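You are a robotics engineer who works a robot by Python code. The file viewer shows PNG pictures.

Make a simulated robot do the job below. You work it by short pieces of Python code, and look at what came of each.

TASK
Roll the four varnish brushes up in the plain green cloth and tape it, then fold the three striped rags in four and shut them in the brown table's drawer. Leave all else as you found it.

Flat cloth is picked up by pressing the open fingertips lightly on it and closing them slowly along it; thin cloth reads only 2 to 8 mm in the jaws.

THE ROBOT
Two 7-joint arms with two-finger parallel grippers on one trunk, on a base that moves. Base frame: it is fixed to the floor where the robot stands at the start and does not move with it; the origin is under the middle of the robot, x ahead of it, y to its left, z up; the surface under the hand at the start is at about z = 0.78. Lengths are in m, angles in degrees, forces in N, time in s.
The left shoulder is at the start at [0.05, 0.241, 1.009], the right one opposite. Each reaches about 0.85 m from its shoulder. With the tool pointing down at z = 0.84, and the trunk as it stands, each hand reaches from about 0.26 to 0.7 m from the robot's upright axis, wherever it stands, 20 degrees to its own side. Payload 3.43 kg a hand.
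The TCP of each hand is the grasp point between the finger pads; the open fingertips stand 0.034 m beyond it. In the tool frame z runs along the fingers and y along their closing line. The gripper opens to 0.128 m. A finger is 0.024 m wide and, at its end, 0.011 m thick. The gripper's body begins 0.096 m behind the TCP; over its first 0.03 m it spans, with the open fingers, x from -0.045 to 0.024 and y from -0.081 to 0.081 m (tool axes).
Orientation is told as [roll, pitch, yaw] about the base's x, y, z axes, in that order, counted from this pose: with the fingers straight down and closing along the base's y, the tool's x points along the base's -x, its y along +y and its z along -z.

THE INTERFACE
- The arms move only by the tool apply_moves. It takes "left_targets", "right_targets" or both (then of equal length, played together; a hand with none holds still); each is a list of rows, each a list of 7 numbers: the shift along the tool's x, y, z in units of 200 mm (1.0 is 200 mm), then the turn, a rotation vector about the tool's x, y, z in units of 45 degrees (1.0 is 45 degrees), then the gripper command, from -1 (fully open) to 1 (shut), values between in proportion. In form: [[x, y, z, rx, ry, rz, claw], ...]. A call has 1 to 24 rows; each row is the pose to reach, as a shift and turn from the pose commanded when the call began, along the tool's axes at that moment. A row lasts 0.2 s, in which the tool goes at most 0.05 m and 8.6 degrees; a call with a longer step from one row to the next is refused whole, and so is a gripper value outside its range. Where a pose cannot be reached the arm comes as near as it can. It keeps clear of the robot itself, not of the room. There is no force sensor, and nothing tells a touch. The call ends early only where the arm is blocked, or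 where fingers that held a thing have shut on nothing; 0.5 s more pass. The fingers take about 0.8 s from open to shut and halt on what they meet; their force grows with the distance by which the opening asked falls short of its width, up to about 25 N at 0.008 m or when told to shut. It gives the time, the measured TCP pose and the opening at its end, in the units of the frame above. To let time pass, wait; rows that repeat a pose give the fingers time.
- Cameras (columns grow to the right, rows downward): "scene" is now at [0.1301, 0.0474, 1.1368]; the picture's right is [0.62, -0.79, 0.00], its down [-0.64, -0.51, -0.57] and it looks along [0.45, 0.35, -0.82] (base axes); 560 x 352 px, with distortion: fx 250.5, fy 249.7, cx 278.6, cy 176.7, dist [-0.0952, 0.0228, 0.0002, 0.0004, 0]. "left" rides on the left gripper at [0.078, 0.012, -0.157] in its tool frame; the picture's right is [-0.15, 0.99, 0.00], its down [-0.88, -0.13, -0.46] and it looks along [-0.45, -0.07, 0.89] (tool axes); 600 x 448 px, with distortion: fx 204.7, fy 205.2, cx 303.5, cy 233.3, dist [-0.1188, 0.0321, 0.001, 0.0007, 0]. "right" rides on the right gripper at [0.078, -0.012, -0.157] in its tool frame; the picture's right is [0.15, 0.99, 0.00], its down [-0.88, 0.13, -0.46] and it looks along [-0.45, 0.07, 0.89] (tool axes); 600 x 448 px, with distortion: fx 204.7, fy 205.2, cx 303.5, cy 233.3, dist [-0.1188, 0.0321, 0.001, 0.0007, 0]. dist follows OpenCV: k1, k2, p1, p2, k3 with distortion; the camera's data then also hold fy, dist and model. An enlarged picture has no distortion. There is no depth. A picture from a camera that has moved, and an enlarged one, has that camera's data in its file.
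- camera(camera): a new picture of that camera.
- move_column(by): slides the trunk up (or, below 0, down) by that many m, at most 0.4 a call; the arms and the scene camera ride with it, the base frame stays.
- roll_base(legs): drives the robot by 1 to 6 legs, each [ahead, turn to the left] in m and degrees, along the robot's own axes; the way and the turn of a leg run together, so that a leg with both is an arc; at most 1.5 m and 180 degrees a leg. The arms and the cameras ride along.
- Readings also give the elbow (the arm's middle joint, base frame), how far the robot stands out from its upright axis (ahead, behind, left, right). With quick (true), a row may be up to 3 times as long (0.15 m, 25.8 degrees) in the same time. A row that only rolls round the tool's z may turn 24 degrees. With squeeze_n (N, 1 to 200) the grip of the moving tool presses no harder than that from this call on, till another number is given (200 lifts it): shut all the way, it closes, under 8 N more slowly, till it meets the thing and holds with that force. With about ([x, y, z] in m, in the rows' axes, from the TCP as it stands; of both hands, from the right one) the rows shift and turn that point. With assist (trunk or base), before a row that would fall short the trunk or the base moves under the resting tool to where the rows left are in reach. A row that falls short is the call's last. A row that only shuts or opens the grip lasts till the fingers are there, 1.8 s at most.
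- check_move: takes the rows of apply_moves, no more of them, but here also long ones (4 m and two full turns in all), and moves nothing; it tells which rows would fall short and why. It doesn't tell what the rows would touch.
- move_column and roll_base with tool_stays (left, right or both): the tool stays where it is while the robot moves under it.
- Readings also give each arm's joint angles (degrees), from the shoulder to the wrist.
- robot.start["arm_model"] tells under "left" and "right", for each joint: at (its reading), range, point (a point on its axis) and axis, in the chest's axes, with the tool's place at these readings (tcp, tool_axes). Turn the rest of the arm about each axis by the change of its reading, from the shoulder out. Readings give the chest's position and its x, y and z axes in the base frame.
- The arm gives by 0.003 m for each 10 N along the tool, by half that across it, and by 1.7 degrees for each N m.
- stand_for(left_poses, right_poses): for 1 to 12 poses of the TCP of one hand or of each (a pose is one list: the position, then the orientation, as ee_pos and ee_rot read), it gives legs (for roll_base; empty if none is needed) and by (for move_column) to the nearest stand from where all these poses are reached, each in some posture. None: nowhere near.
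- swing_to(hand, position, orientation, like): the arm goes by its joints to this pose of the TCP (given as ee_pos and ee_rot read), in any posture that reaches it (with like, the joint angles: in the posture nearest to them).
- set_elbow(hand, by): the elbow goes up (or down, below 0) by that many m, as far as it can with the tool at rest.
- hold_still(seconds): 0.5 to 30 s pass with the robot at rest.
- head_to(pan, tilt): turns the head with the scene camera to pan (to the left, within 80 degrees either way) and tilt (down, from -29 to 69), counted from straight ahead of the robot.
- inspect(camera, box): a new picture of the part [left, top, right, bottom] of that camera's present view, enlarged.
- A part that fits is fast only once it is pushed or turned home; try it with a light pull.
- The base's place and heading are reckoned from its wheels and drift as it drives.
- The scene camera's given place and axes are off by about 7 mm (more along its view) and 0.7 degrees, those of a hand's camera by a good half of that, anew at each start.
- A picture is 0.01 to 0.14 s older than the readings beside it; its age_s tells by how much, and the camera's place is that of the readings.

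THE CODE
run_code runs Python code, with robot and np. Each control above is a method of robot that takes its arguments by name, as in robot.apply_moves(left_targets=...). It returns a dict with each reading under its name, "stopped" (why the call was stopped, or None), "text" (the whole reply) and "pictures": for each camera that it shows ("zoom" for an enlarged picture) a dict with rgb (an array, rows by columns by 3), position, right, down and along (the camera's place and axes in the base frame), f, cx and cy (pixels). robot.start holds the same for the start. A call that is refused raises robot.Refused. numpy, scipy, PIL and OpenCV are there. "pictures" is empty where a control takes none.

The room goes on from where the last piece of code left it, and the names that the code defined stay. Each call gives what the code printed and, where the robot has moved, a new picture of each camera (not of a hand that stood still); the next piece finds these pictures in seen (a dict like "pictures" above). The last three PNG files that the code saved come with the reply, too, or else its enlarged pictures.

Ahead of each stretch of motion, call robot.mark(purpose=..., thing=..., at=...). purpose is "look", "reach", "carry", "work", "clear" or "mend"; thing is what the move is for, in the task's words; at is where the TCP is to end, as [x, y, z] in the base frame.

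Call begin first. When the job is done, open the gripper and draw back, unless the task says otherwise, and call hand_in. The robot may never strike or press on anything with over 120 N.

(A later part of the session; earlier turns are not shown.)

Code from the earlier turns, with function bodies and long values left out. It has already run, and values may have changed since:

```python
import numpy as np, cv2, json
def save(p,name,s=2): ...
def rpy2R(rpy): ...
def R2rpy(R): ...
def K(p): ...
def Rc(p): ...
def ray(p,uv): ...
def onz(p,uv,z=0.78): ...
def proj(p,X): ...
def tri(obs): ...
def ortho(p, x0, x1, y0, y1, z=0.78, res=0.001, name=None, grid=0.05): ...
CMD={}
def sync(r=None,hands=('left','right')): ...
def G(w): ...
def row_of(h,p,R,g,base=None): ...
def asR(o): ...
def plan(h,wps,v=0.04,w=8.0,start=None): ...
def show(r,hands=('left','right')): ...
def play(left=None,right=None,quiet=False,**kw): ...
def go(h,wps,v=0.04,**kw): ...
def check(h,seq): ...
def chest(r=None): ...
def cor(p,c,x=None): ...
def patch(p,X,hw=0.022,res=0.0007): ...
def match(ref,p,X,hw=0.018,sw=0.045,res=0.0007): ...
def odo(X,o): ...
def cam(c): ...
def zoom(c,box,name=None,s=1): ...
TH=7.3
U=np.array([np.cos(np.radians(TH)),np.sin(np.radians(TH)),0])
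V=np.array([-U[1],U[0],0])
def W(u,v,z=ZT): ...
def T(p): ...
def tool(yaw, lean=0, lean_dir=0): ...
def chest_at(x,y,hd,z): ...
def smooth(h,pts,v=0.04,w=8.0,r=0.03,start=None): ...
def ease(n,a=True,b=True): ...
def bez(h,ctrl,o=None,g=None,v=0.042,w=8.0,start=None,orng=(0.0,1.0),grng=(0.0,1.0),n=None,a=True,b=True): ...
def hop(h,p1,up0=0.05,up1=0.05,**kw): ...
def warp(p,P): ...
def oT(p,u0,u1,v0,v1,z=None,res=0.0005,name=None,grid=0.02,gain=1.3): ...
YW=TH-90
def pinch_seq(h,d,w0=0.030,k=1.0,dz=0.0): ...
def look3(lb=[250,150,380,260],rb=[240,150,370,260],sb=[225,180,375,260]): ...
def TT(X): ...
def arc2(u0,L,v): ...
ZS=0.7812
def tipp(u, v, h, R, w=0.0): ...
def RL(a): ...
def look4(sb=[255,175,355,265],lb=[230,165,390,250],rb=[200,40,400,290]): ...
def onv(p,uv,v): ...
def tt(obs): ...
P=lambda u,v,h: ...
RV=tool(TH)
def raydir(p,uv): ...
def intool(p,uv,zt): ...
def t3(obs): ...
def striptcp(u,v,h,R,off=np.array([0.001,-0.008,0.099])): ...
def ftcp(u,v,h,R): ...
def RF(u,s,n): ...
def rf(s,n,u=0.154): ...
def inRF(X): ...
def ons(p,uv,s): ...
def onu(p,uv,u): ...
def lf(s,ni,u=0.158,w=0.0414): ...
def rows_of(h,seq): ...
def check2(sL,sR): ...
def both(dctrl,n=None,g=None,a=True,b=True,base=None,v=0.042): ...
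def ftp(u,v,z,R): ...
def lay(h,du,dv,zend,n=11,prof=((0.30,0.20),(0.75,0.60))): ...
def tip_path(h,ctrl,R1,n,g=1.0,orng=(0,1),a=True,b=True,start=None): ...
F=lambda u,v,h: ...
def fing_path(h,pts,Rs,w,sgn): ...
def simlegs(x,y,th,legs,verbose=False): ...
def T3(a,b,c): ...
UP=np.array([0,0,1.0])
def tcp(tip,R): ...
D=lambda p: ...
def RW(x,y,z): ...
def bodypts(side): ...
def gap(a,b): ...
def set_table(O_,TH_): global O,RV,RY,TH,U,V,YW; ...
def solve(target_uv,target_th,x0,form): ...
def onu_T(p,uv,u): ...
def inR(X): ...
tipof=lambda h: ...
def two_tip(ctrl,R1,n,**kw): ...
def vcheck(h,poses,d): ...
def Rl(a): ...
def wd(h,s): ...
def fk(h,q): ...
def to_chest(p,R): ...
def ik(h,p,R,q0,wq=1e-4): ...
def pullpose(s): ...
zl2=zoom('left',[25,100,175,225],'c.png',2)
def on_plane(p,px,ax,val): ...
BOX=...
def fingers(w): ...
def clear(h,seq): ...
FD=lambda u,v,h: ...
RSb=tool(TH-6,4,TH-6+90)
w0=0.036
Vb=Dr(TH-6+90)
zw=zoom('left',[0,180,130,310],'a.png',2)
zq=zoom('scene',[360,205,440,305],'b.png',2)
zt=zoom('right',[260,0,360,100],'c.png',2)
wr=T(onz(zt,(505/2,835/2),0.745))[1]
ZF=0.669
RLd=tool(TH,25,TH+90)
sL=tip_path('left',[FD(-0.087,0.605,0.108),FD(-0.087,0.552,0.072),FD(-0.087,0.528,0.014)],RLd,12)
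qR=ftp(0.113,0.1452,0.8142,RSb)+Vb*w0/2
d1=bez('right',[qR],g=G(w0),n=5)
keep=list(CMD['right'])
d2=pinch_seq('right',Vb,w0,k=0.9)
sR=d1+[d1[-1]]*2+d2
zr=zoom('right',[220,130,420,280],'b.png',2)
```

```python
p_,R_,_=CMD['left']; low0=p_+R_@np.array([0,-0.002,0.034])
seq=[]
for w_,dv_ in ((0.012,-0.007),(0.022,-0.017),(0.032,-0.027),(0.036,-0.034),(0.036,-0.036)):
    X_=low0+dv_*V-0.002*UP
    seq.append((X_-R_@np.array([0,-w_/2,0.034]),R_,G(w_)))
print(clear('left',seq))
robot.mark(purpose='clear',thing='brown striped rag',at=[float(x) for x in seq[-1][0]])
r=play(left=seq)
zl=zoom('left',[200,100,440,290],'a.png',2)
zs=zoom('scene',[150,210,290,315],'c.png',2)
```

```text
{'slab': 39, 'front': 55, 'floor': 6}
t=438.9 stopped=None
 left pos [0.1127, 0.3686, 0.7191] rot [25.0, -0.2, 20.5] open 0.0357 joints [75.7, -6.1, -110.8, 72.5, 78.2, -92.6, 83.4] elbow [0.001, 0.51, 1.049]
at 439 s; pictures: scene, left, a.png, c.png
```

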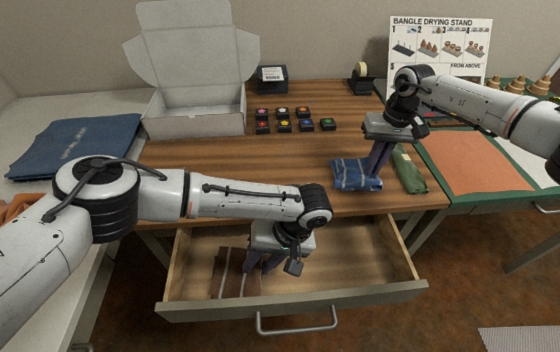

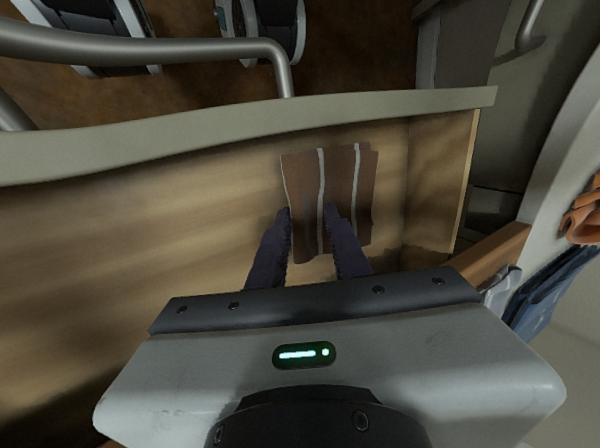

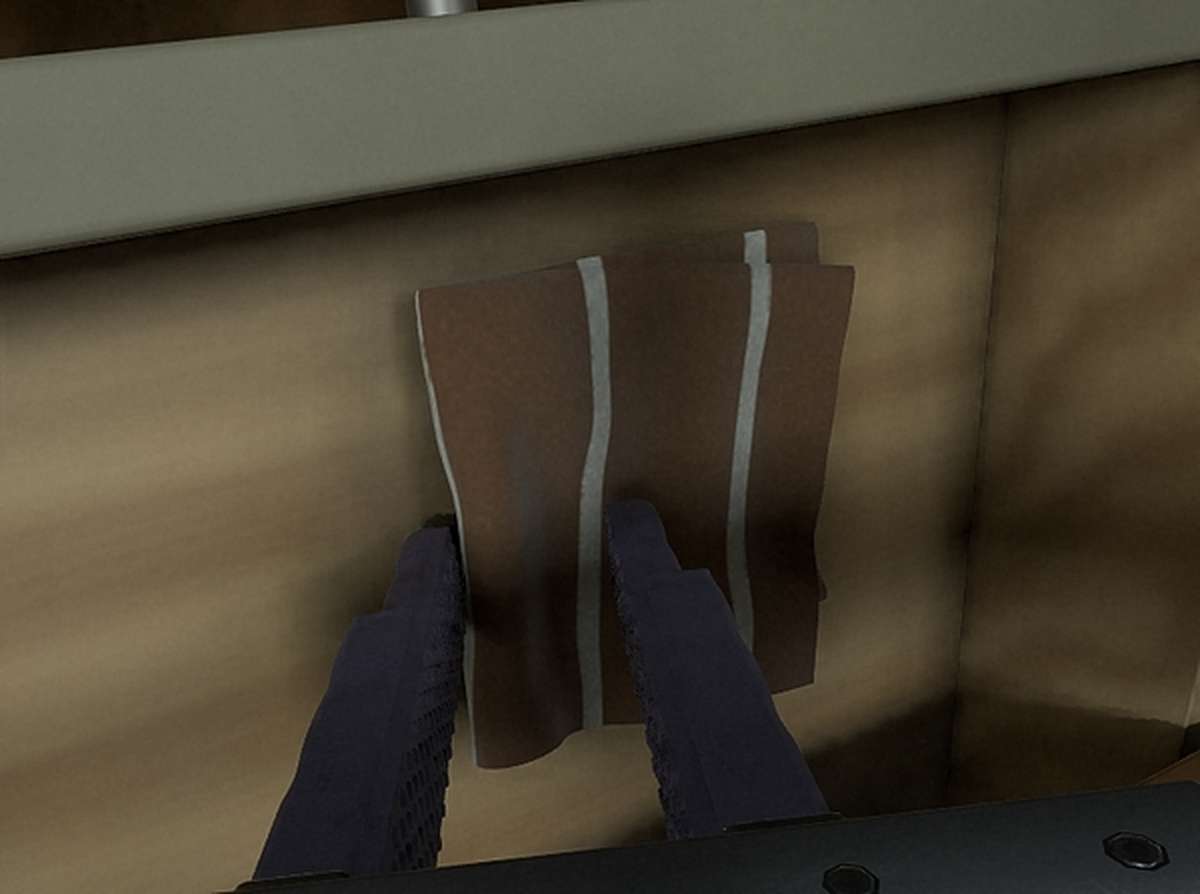

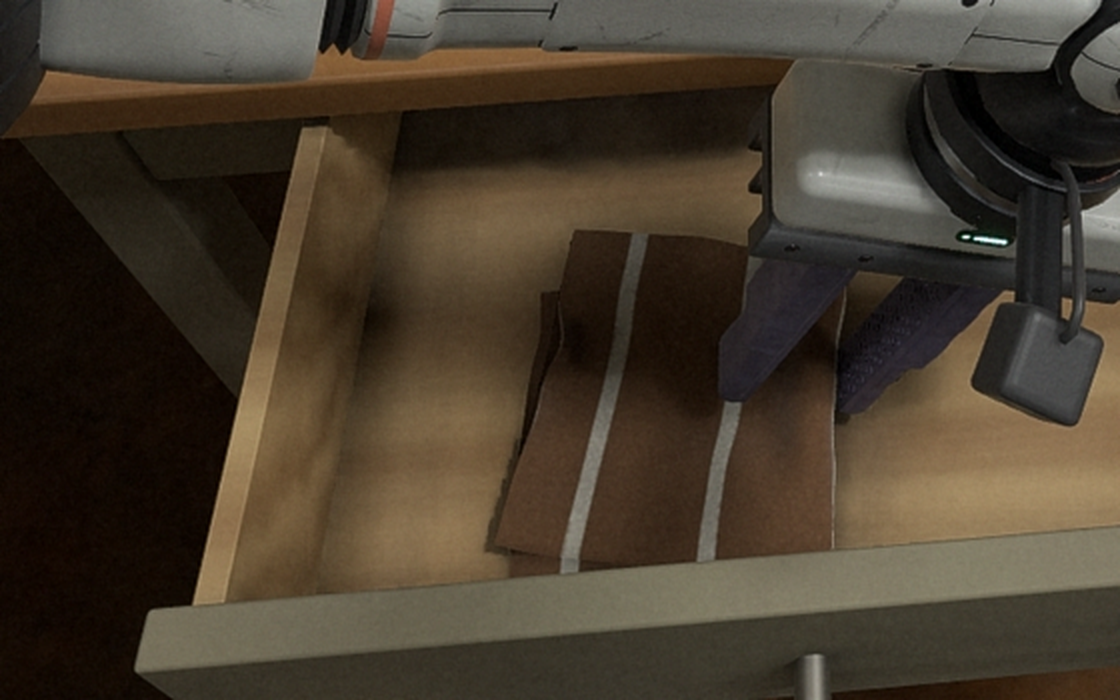

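```python
oT(zl,-0.17,0.0,0.46,0.68,z=ZF+0.005,name='a.png',res=0.00025,gain=2.0);
oT(zs,-0.17,0.0,0.46,0.68,z=ZF+0.005,name='b.png',res=0.00025,gain=2.0);
```

```text
at 439 s; pictures: a.png, b.png
```

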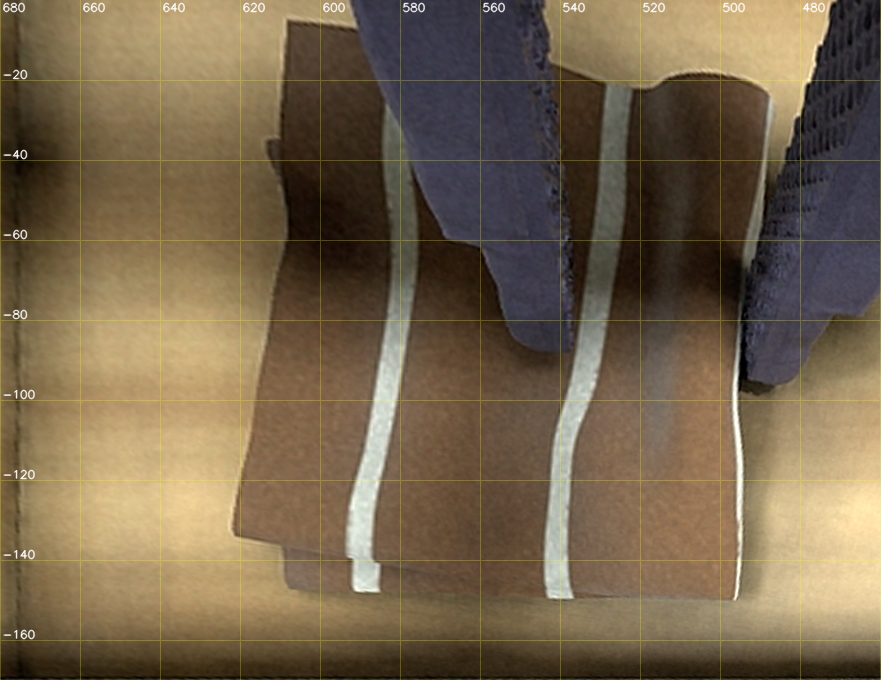

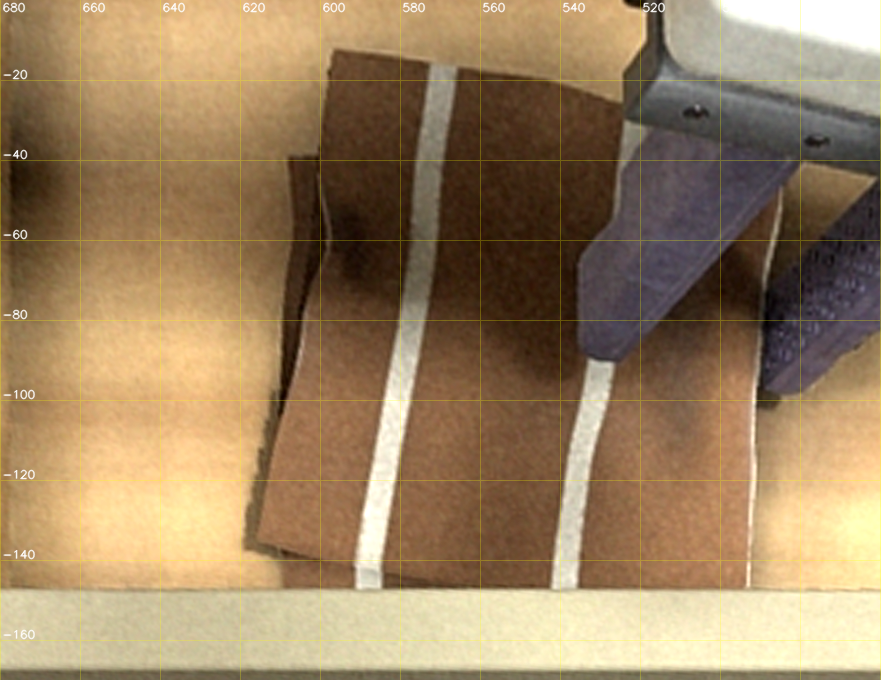

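```python
def bright(p,name,g=2.2):
    im=np.clip((p['rgb']/255.0)**0.8*255*g*0.7,0,255).astype(np.uint8); save(im,name,2)
z1=zoom('scene',[200,238,245,285]); bright(z1,'a.png')
z2=zoom('left',[340,195,400,260]); bright(z2,'b.png')
```

```text
at 439 s; pictures: a.png, b.png
```

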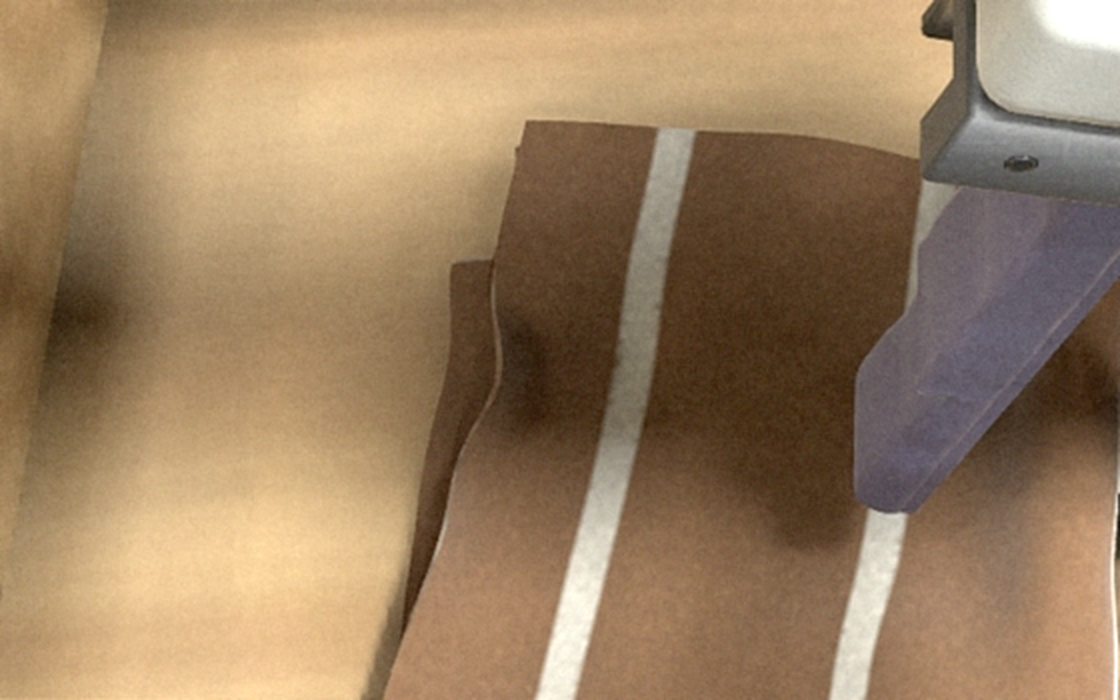

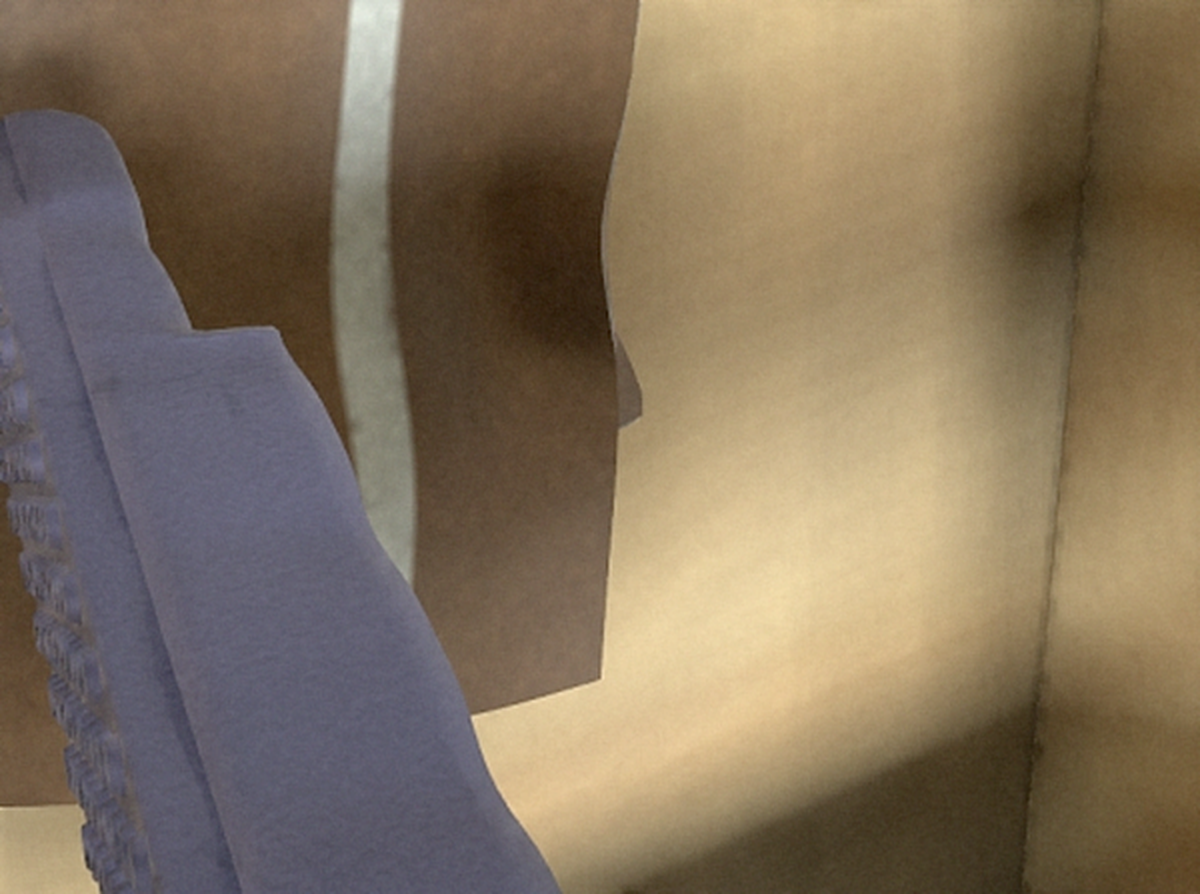

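```python
RSg=tool(TH,4,TH-90); w0=0.036
qL=ftp(0.110,0.813-w0/2,0.8142,RSg)
p_=CMD['left'][0]
sL=bez('left',[p_+0.10*UP-0.035*V,W(-0.09,0.56,0.93),qL+0.13*UP-0.07*U-0.02*V,qL+0.09*UP,qL+0.030*UP],o=RSg,g=G(w0),orng=(0.08,0.8),v=0.045)
sR=tip_path('right',[F(0.113,0.185,0.09),F(0.10,0.21,0.19),F(-0.05,0.30,0.19),F(-0.087,0.335,0.13),F(-0.087,0.335,0.075)],RV,len(sL))
print(len(sL),clear('left',sL),clear('right',sR),[int(1e3*gap(a,b)) for a,b in zip(sL,sR)])
for s in sR: print(np.round(T(s[0]+0.034*s[1][:,2])-[0,0,ZS],3),end=' ')
check2(sL,sR)
```

```text
15 {'slab': 27, 'front': 64, 'floor': 24, 'white': 25} {'slab': 12, 'wr': 69} [170, 167, 169, 162, 159, 163, 179, 206, 233, 260, 283, 300, 314, 323, 325]
[0.116 0.179 0.014] [0.114 0.182 0.038] [0.108 0.188 0.066] [0.099 0.197 0.092] [0.085 0.209 0.115] [0.068 0.222 0.134] [0.047 0.238 0.147] [0.024 0.254 0.155] [0.    0.271 0.157] [-0.024  0.288  0.154] [-0.046  0.304  0.145] [-0.066  0.319  0.13 ] [-0.081  0.33   0.107] [-0.086  0.334  0.087] [-0.087  0.335  0.075] every row is in reach
at 439 s; pictures: scene
```

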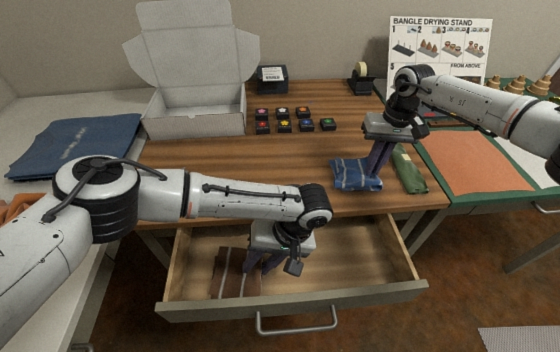

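```python
robot.mark(purpose='carry',thing='blue striped rag',at=[float(x) for x in sR[-1][0]])
r=play(left=sL,right=sR)
zl=zoom('left',[200,130,400,280])
oT(zl,0.03,0.20,0.66,0.86,z=ZS+0.008,name='a.png',res=0.00025)
zr=zoom('right',[200,110,420,280],'b.png',2)
zs=zoom('scene',[190,190,390,315],'c.png',2)
```

```text
t=443.1 stopped=None
 left pos [0.1916, 0.7232, 0.8442] rot [-3.8, -0.1, 20.3] open 0.0357 joints [84.5, 37.2, -89.9, 55.5, 91.8, -83.7, 17.7] elbow [-0.112, 0.706, 1.107]
 right pos [0.1682, 0.2215, 0.8903] rot [0.1, 0.1, 20.1] open 0.0090 joints [92.8, 39.6, -94.3, 114.4, -88.9, 86.7, -104.9] elbow [0.177, -0.0789, 1.1431]
at 444 s; pictures: scene, right, left, a.png, b.png, c.png
```

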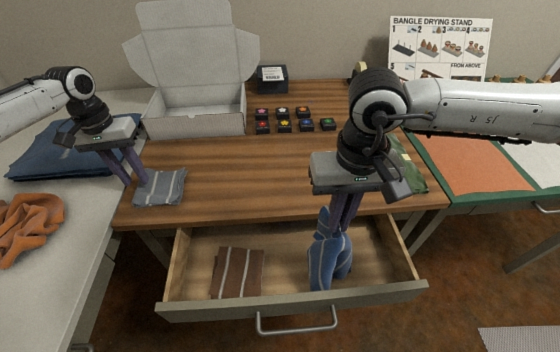

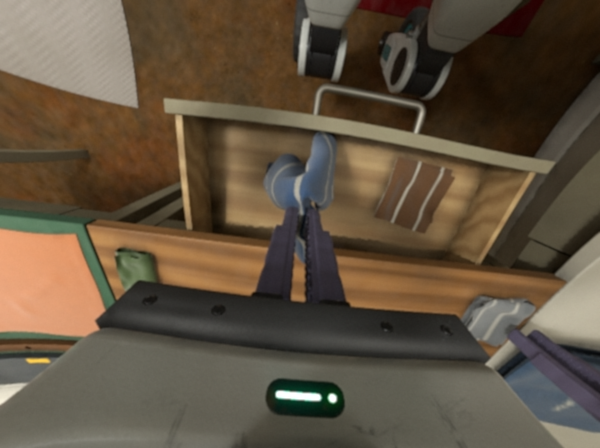

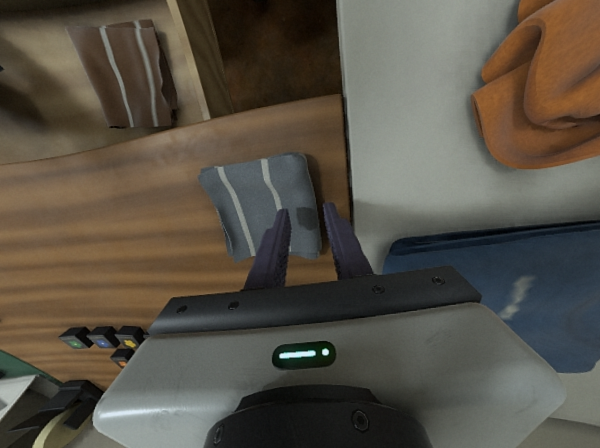

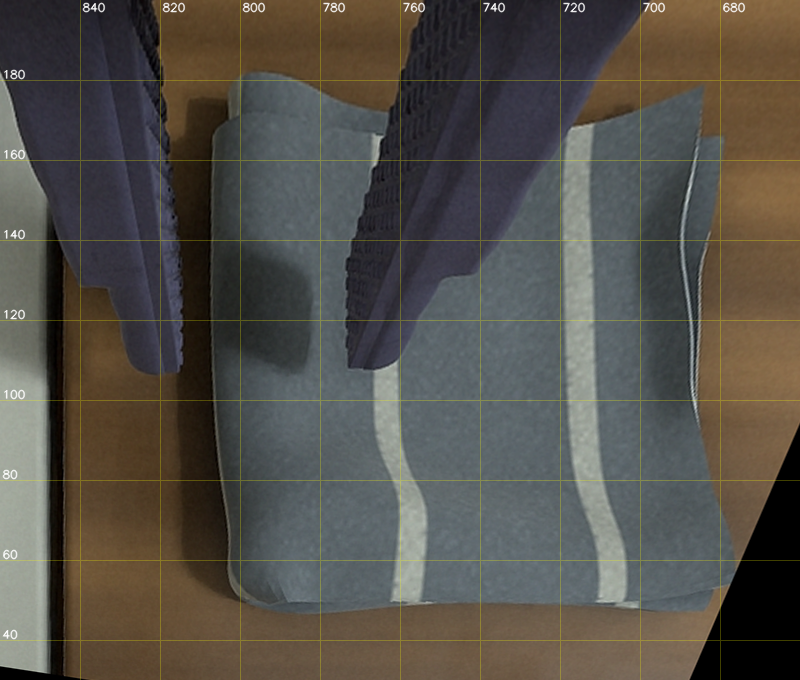

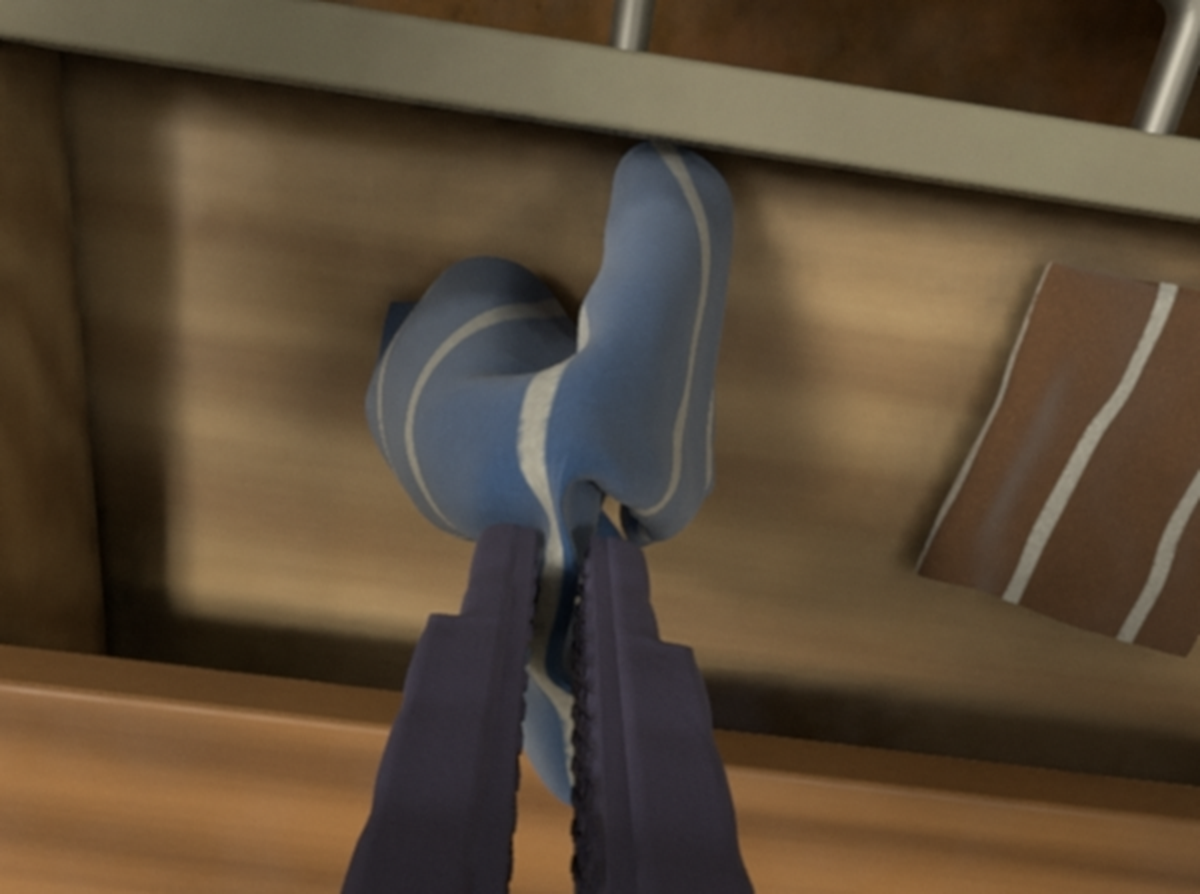

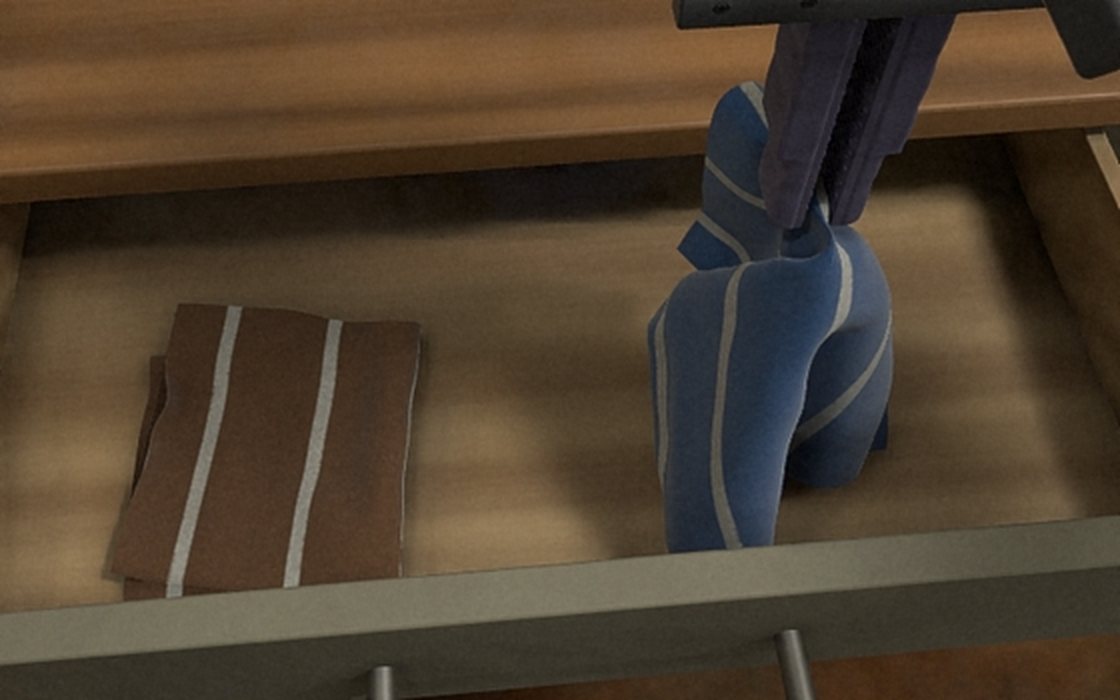

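```python
z1=zoom('scene',[285,195,375,305]); bright(z1,'a.png',1.9)
z2=zoom('right',[250,120,360,270]); bright(z2,'b.png',1.7)
z3=zoom('left',[0,20,110,170]); bright(z3,'c.png',2.2)
```

```text
at 444 s; pictures: a.png, b.png, c.png
```

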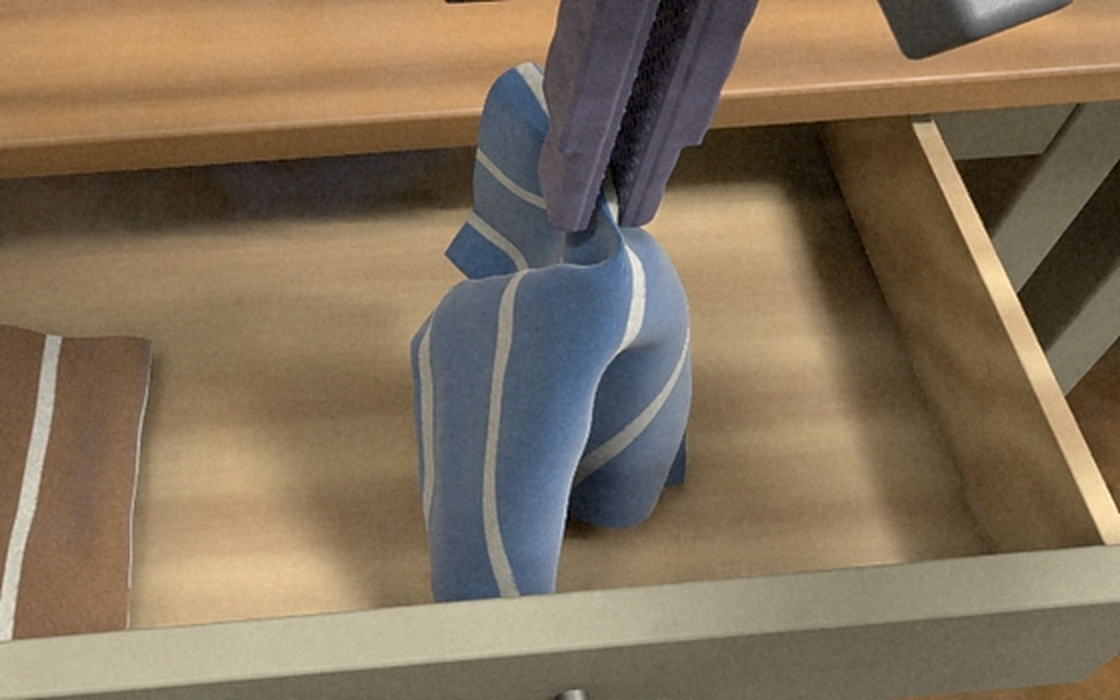

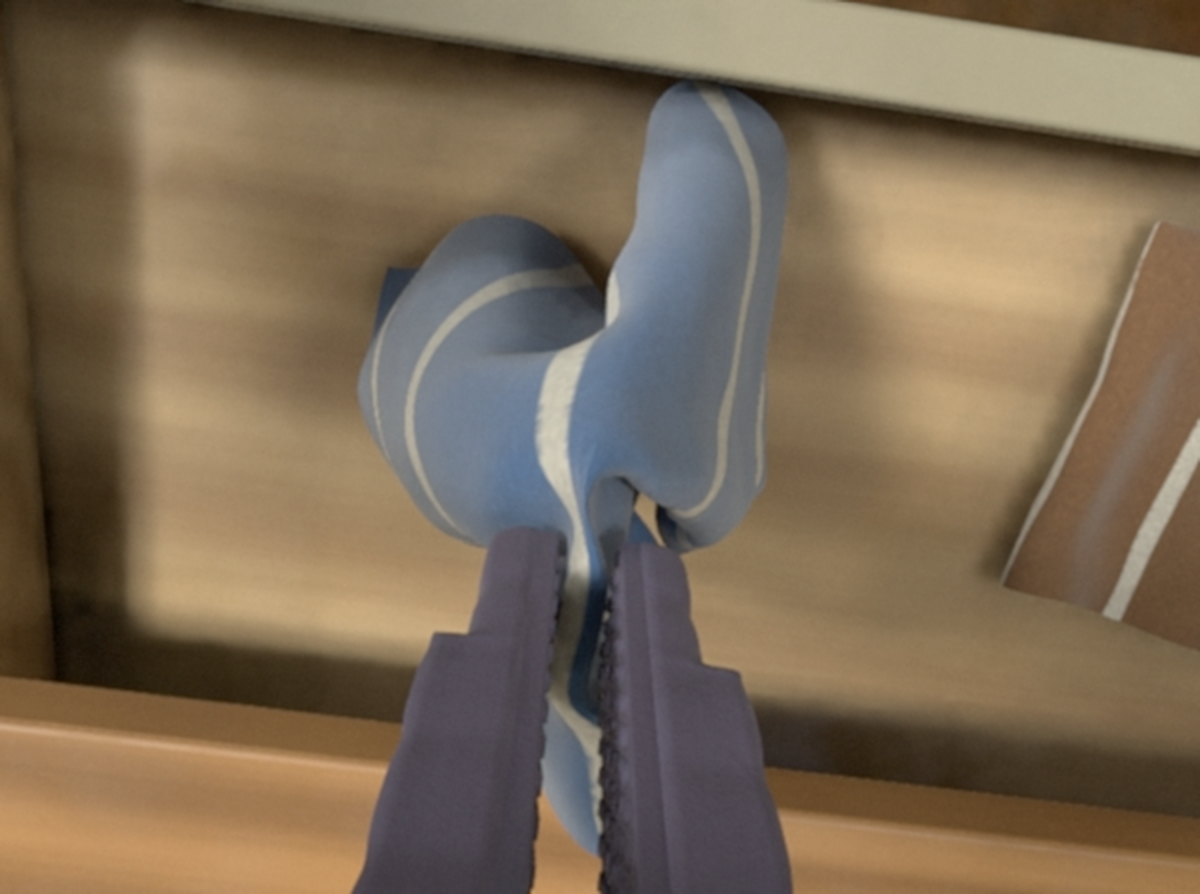

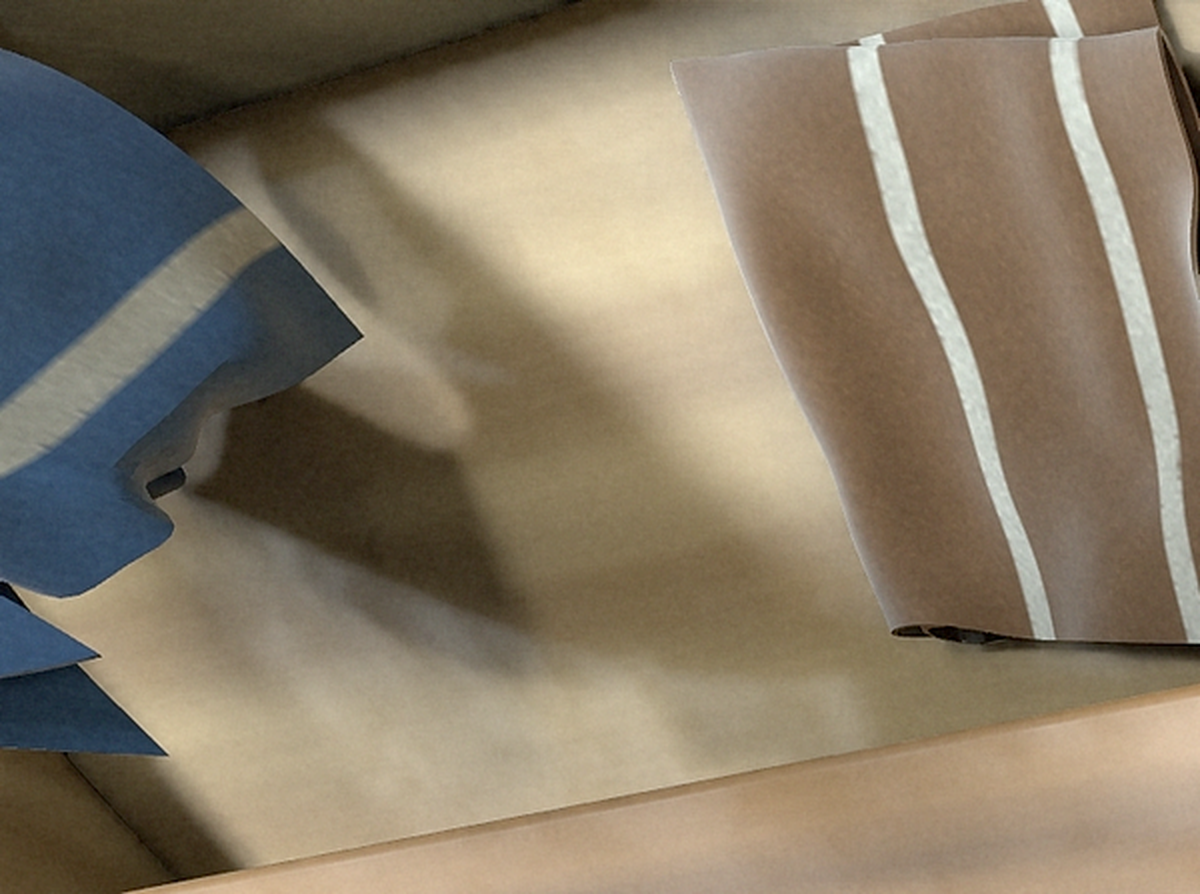

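```python
RD1=tool(YW,35,TH+90); RD2=tool(YW,8,TH+90)
sA=tip_path('right',[F(-0.087,0.335,0.20),F(-0.06,0.38,0.27),F(0.08,0.50,0.27),F(0.10,0.575,0.235)],RD1,16,orng=(0.1,1.0))
sB=tip_path('right',[F(0.10,0.52,0.19),F(0.10,0.39,0.10),F(0.10,0.33,0.014)],RD2,15,start=list(sA[-1]),orng=(0.15,1.0))
Lh=tuple(CMD['left'])
print([int(1e3*gap(Lh,b)) for b in sA+sB],[int(1e3*wd('right',b)) for b in sA+sB])
for s in sA+sB: print(np.round(T(s[0]+0.034*s[1][:,2])-[0,0,ZS],3),end=' ')
print(vcheck('right',sA[1::2]+sB[::2],0))
```

```text
[326, 325, 328, 331, 333, 327, 318, 309, 284, 259, 235, 212, 189, 167, 149, 139, 148, 164, 182, 200, 218, 236, 256, 276, 288, 294, 299, 306, 313, 317, 319] [363, 366, 379, 397, 418, 441, 464, 486, 506, 524, 540, 553, 564, 573, 576, 577, 572, 565, 559, 555, 552, 549, 546, 544, 542, 541, 540, 540, 541, 542, 542]
[-0.087  0.335  0.089] [-0.086  0.337  0.114] [-0.082  0.341  0.142] [-0.076  0.349  0.169] [-0.066  0.361  0.193] [-0.053  0.376  0.214] [-0.036  0.394  0.229] [-0.019  0.413  0.241] [0.    0.434 0.248] [0.019 0.455 0.253] [0.038 0.477 0.255] [0.056 0.499 0.254] [0.073 0.522 0.251] [0.088 0.546 0.246] [0.097 0.565 0.239] [0.1   0.575 0.235] [0.1   0.565 0.227] [0.1   0.549 0.214] [0.1   0.53  0.199] [0.1   0.51  0.184] [0.1   0.491 0.169] [0.1   0.472 0.154] [0.1   0.453 0.139] [0.1   0.434 0.123] [0.1   0.416 0.106] [0.1   0.398 0.09 ] [0.1   0.38  0.073] [0.1   0.363 0.055] [0.1   0.347 0.036] [0.1   0.336 0.022] [0.1   0.33  0.014] every row is in reach
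at 444 s; pictures: scene
```

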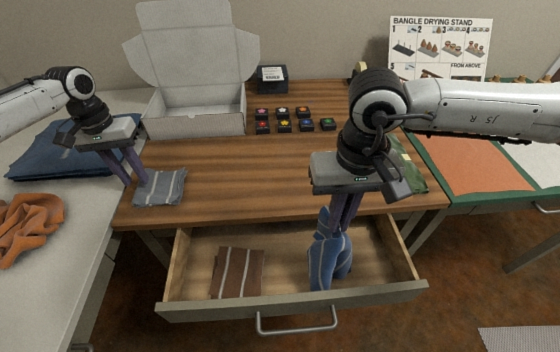

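```python
RD1=tool(YW,22,TH+90)
sA=tip_path('right',[F(-0.087,0.335,0.20),F(-0.06,0.36,0.28),F(0.08,0.45,0.27),F(0.105,0.51,0.24)],RD1,15,orng=(0.1,1.0))
print(vcheck('right',sA,0))
robot.mark(purpose='mend',thing='blue striped rag',at=[float(x) for x in sA[-1][0]])
r=play(right=sA)
z1=zoom('scene',[160,80,340,230]); bright(z1,'a.png',1.6)
z2=zoom('right',[200,80,420,280]); bright(z2,'b.png',1.5)
z3=zoom('left',[0,130,220,330]); bright(z3,'c.png',1.9)
```

```text
every row is in reach
t=447.2 stopped=None
 right pos [0.291, 0.4413, 1.0527] rot [-0.2, 22.1, -69.6] open 0.0023 joints [103.7, 2.4, -88.1, 40.3, -65.8, 87.9, -49.4] elbow [0.157, 0.116, 1.206]
at 449 s; pictures: scene, right, a.png, b.png, c.png
```

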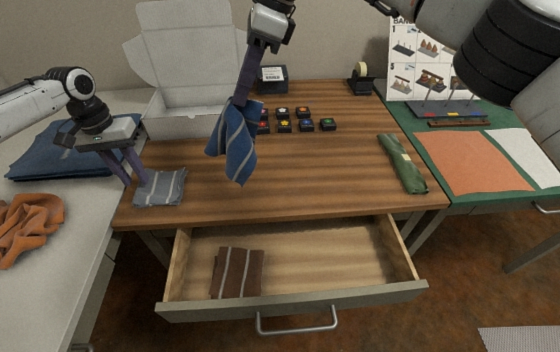

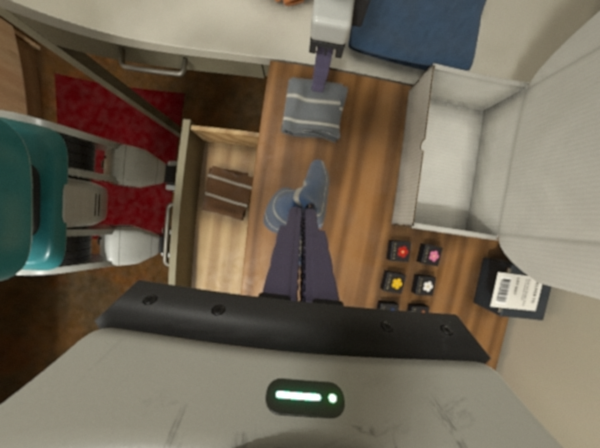

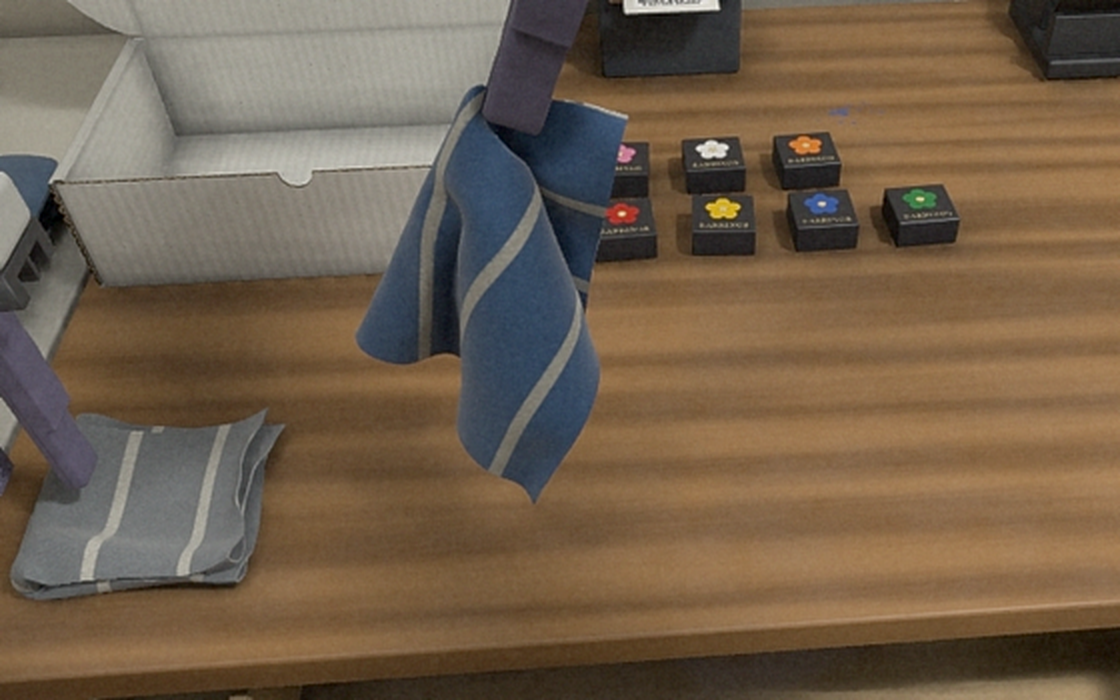

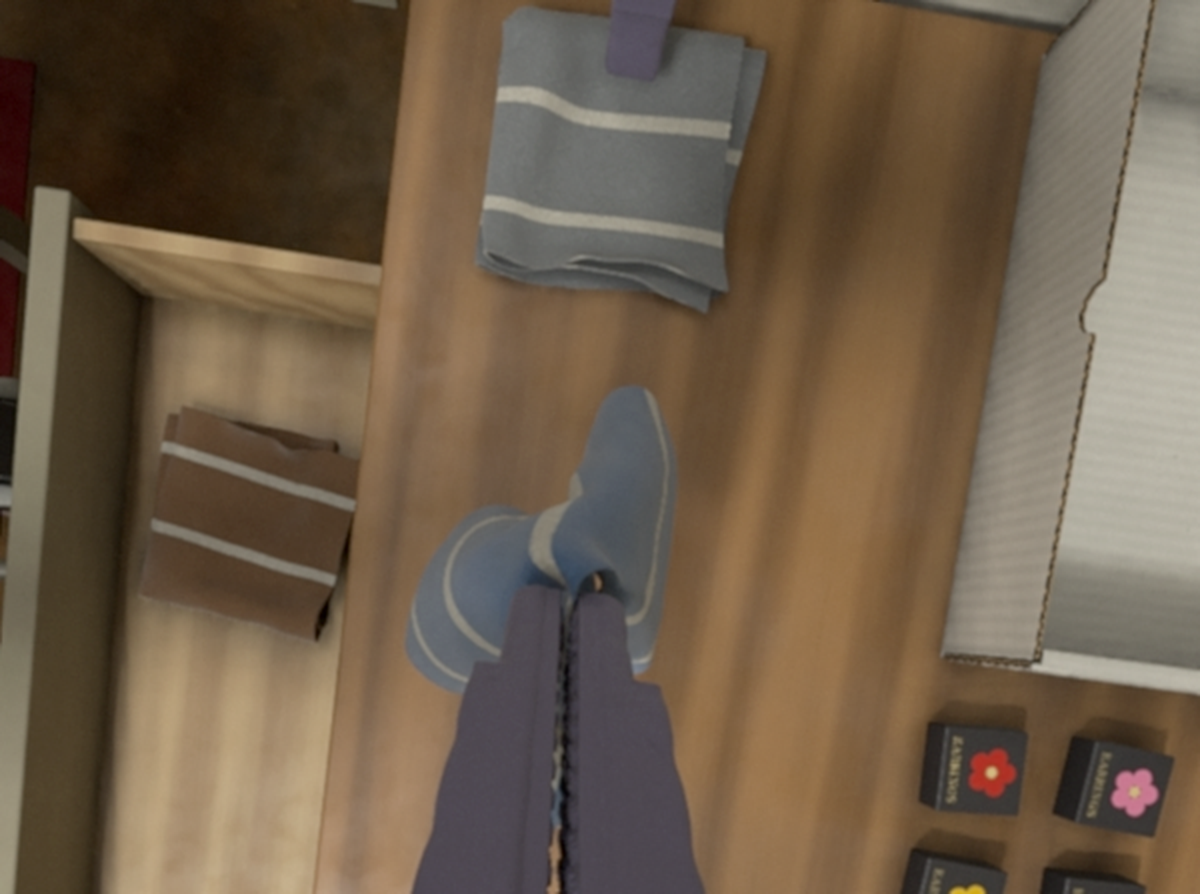

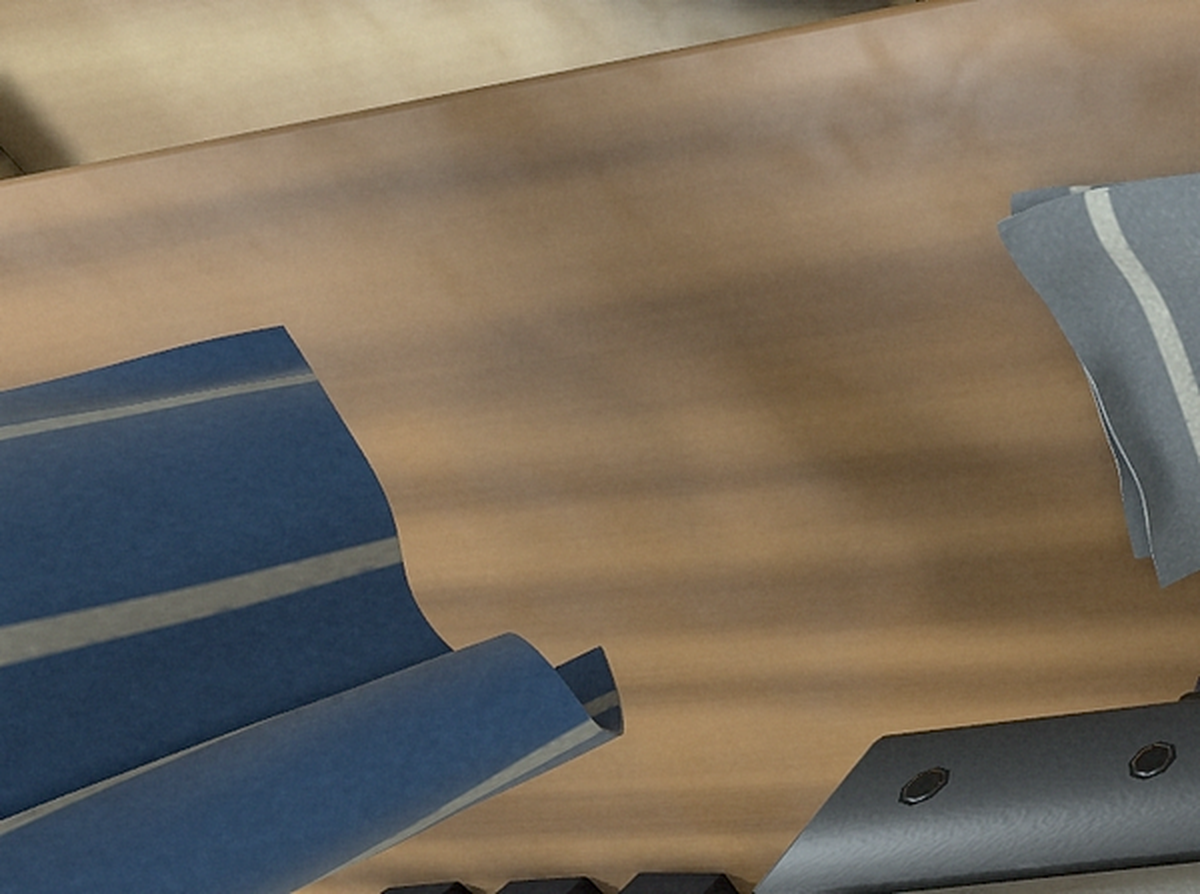

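```python
sB=tip_path('right',[F(0.105,0.47,0.20),F(0.105,0.35,0.11),F(0.105,0.29,0.014)],RD2,15,orng=(0.15,1.0))
print(vcheck('right',sB,0))
robot.mark(purpose='mend',thing='blue striped rag',at=[float(x) for x in sB[-1][0]])
r=play(right=sB)
z1=zoom('scene',[220,130,390,240]); bright(z1,'a.png',1.6)
z2=zoom('right',[170,20,430,280]); bright(z2,'b.png',1.4)
oT(z2,-0.02,0.26,0.20,0.56,z=ZS+0.004,name='c.png',res=0.0004);
```

```text
every row is in reach
t=451.8 stopped=None
 right pos [0.3649, 0.242, 0.8291] rot [-0.3, 8.2, -69.4] open 0.0025 joints [88.0, 27.5, -100.7, 60.7, -78.5, 74.9, -58.7] elbow [0.187, -0.015, 1.119]
at 452 s; pictures: scene, right, a.png, b.png, c.png
```

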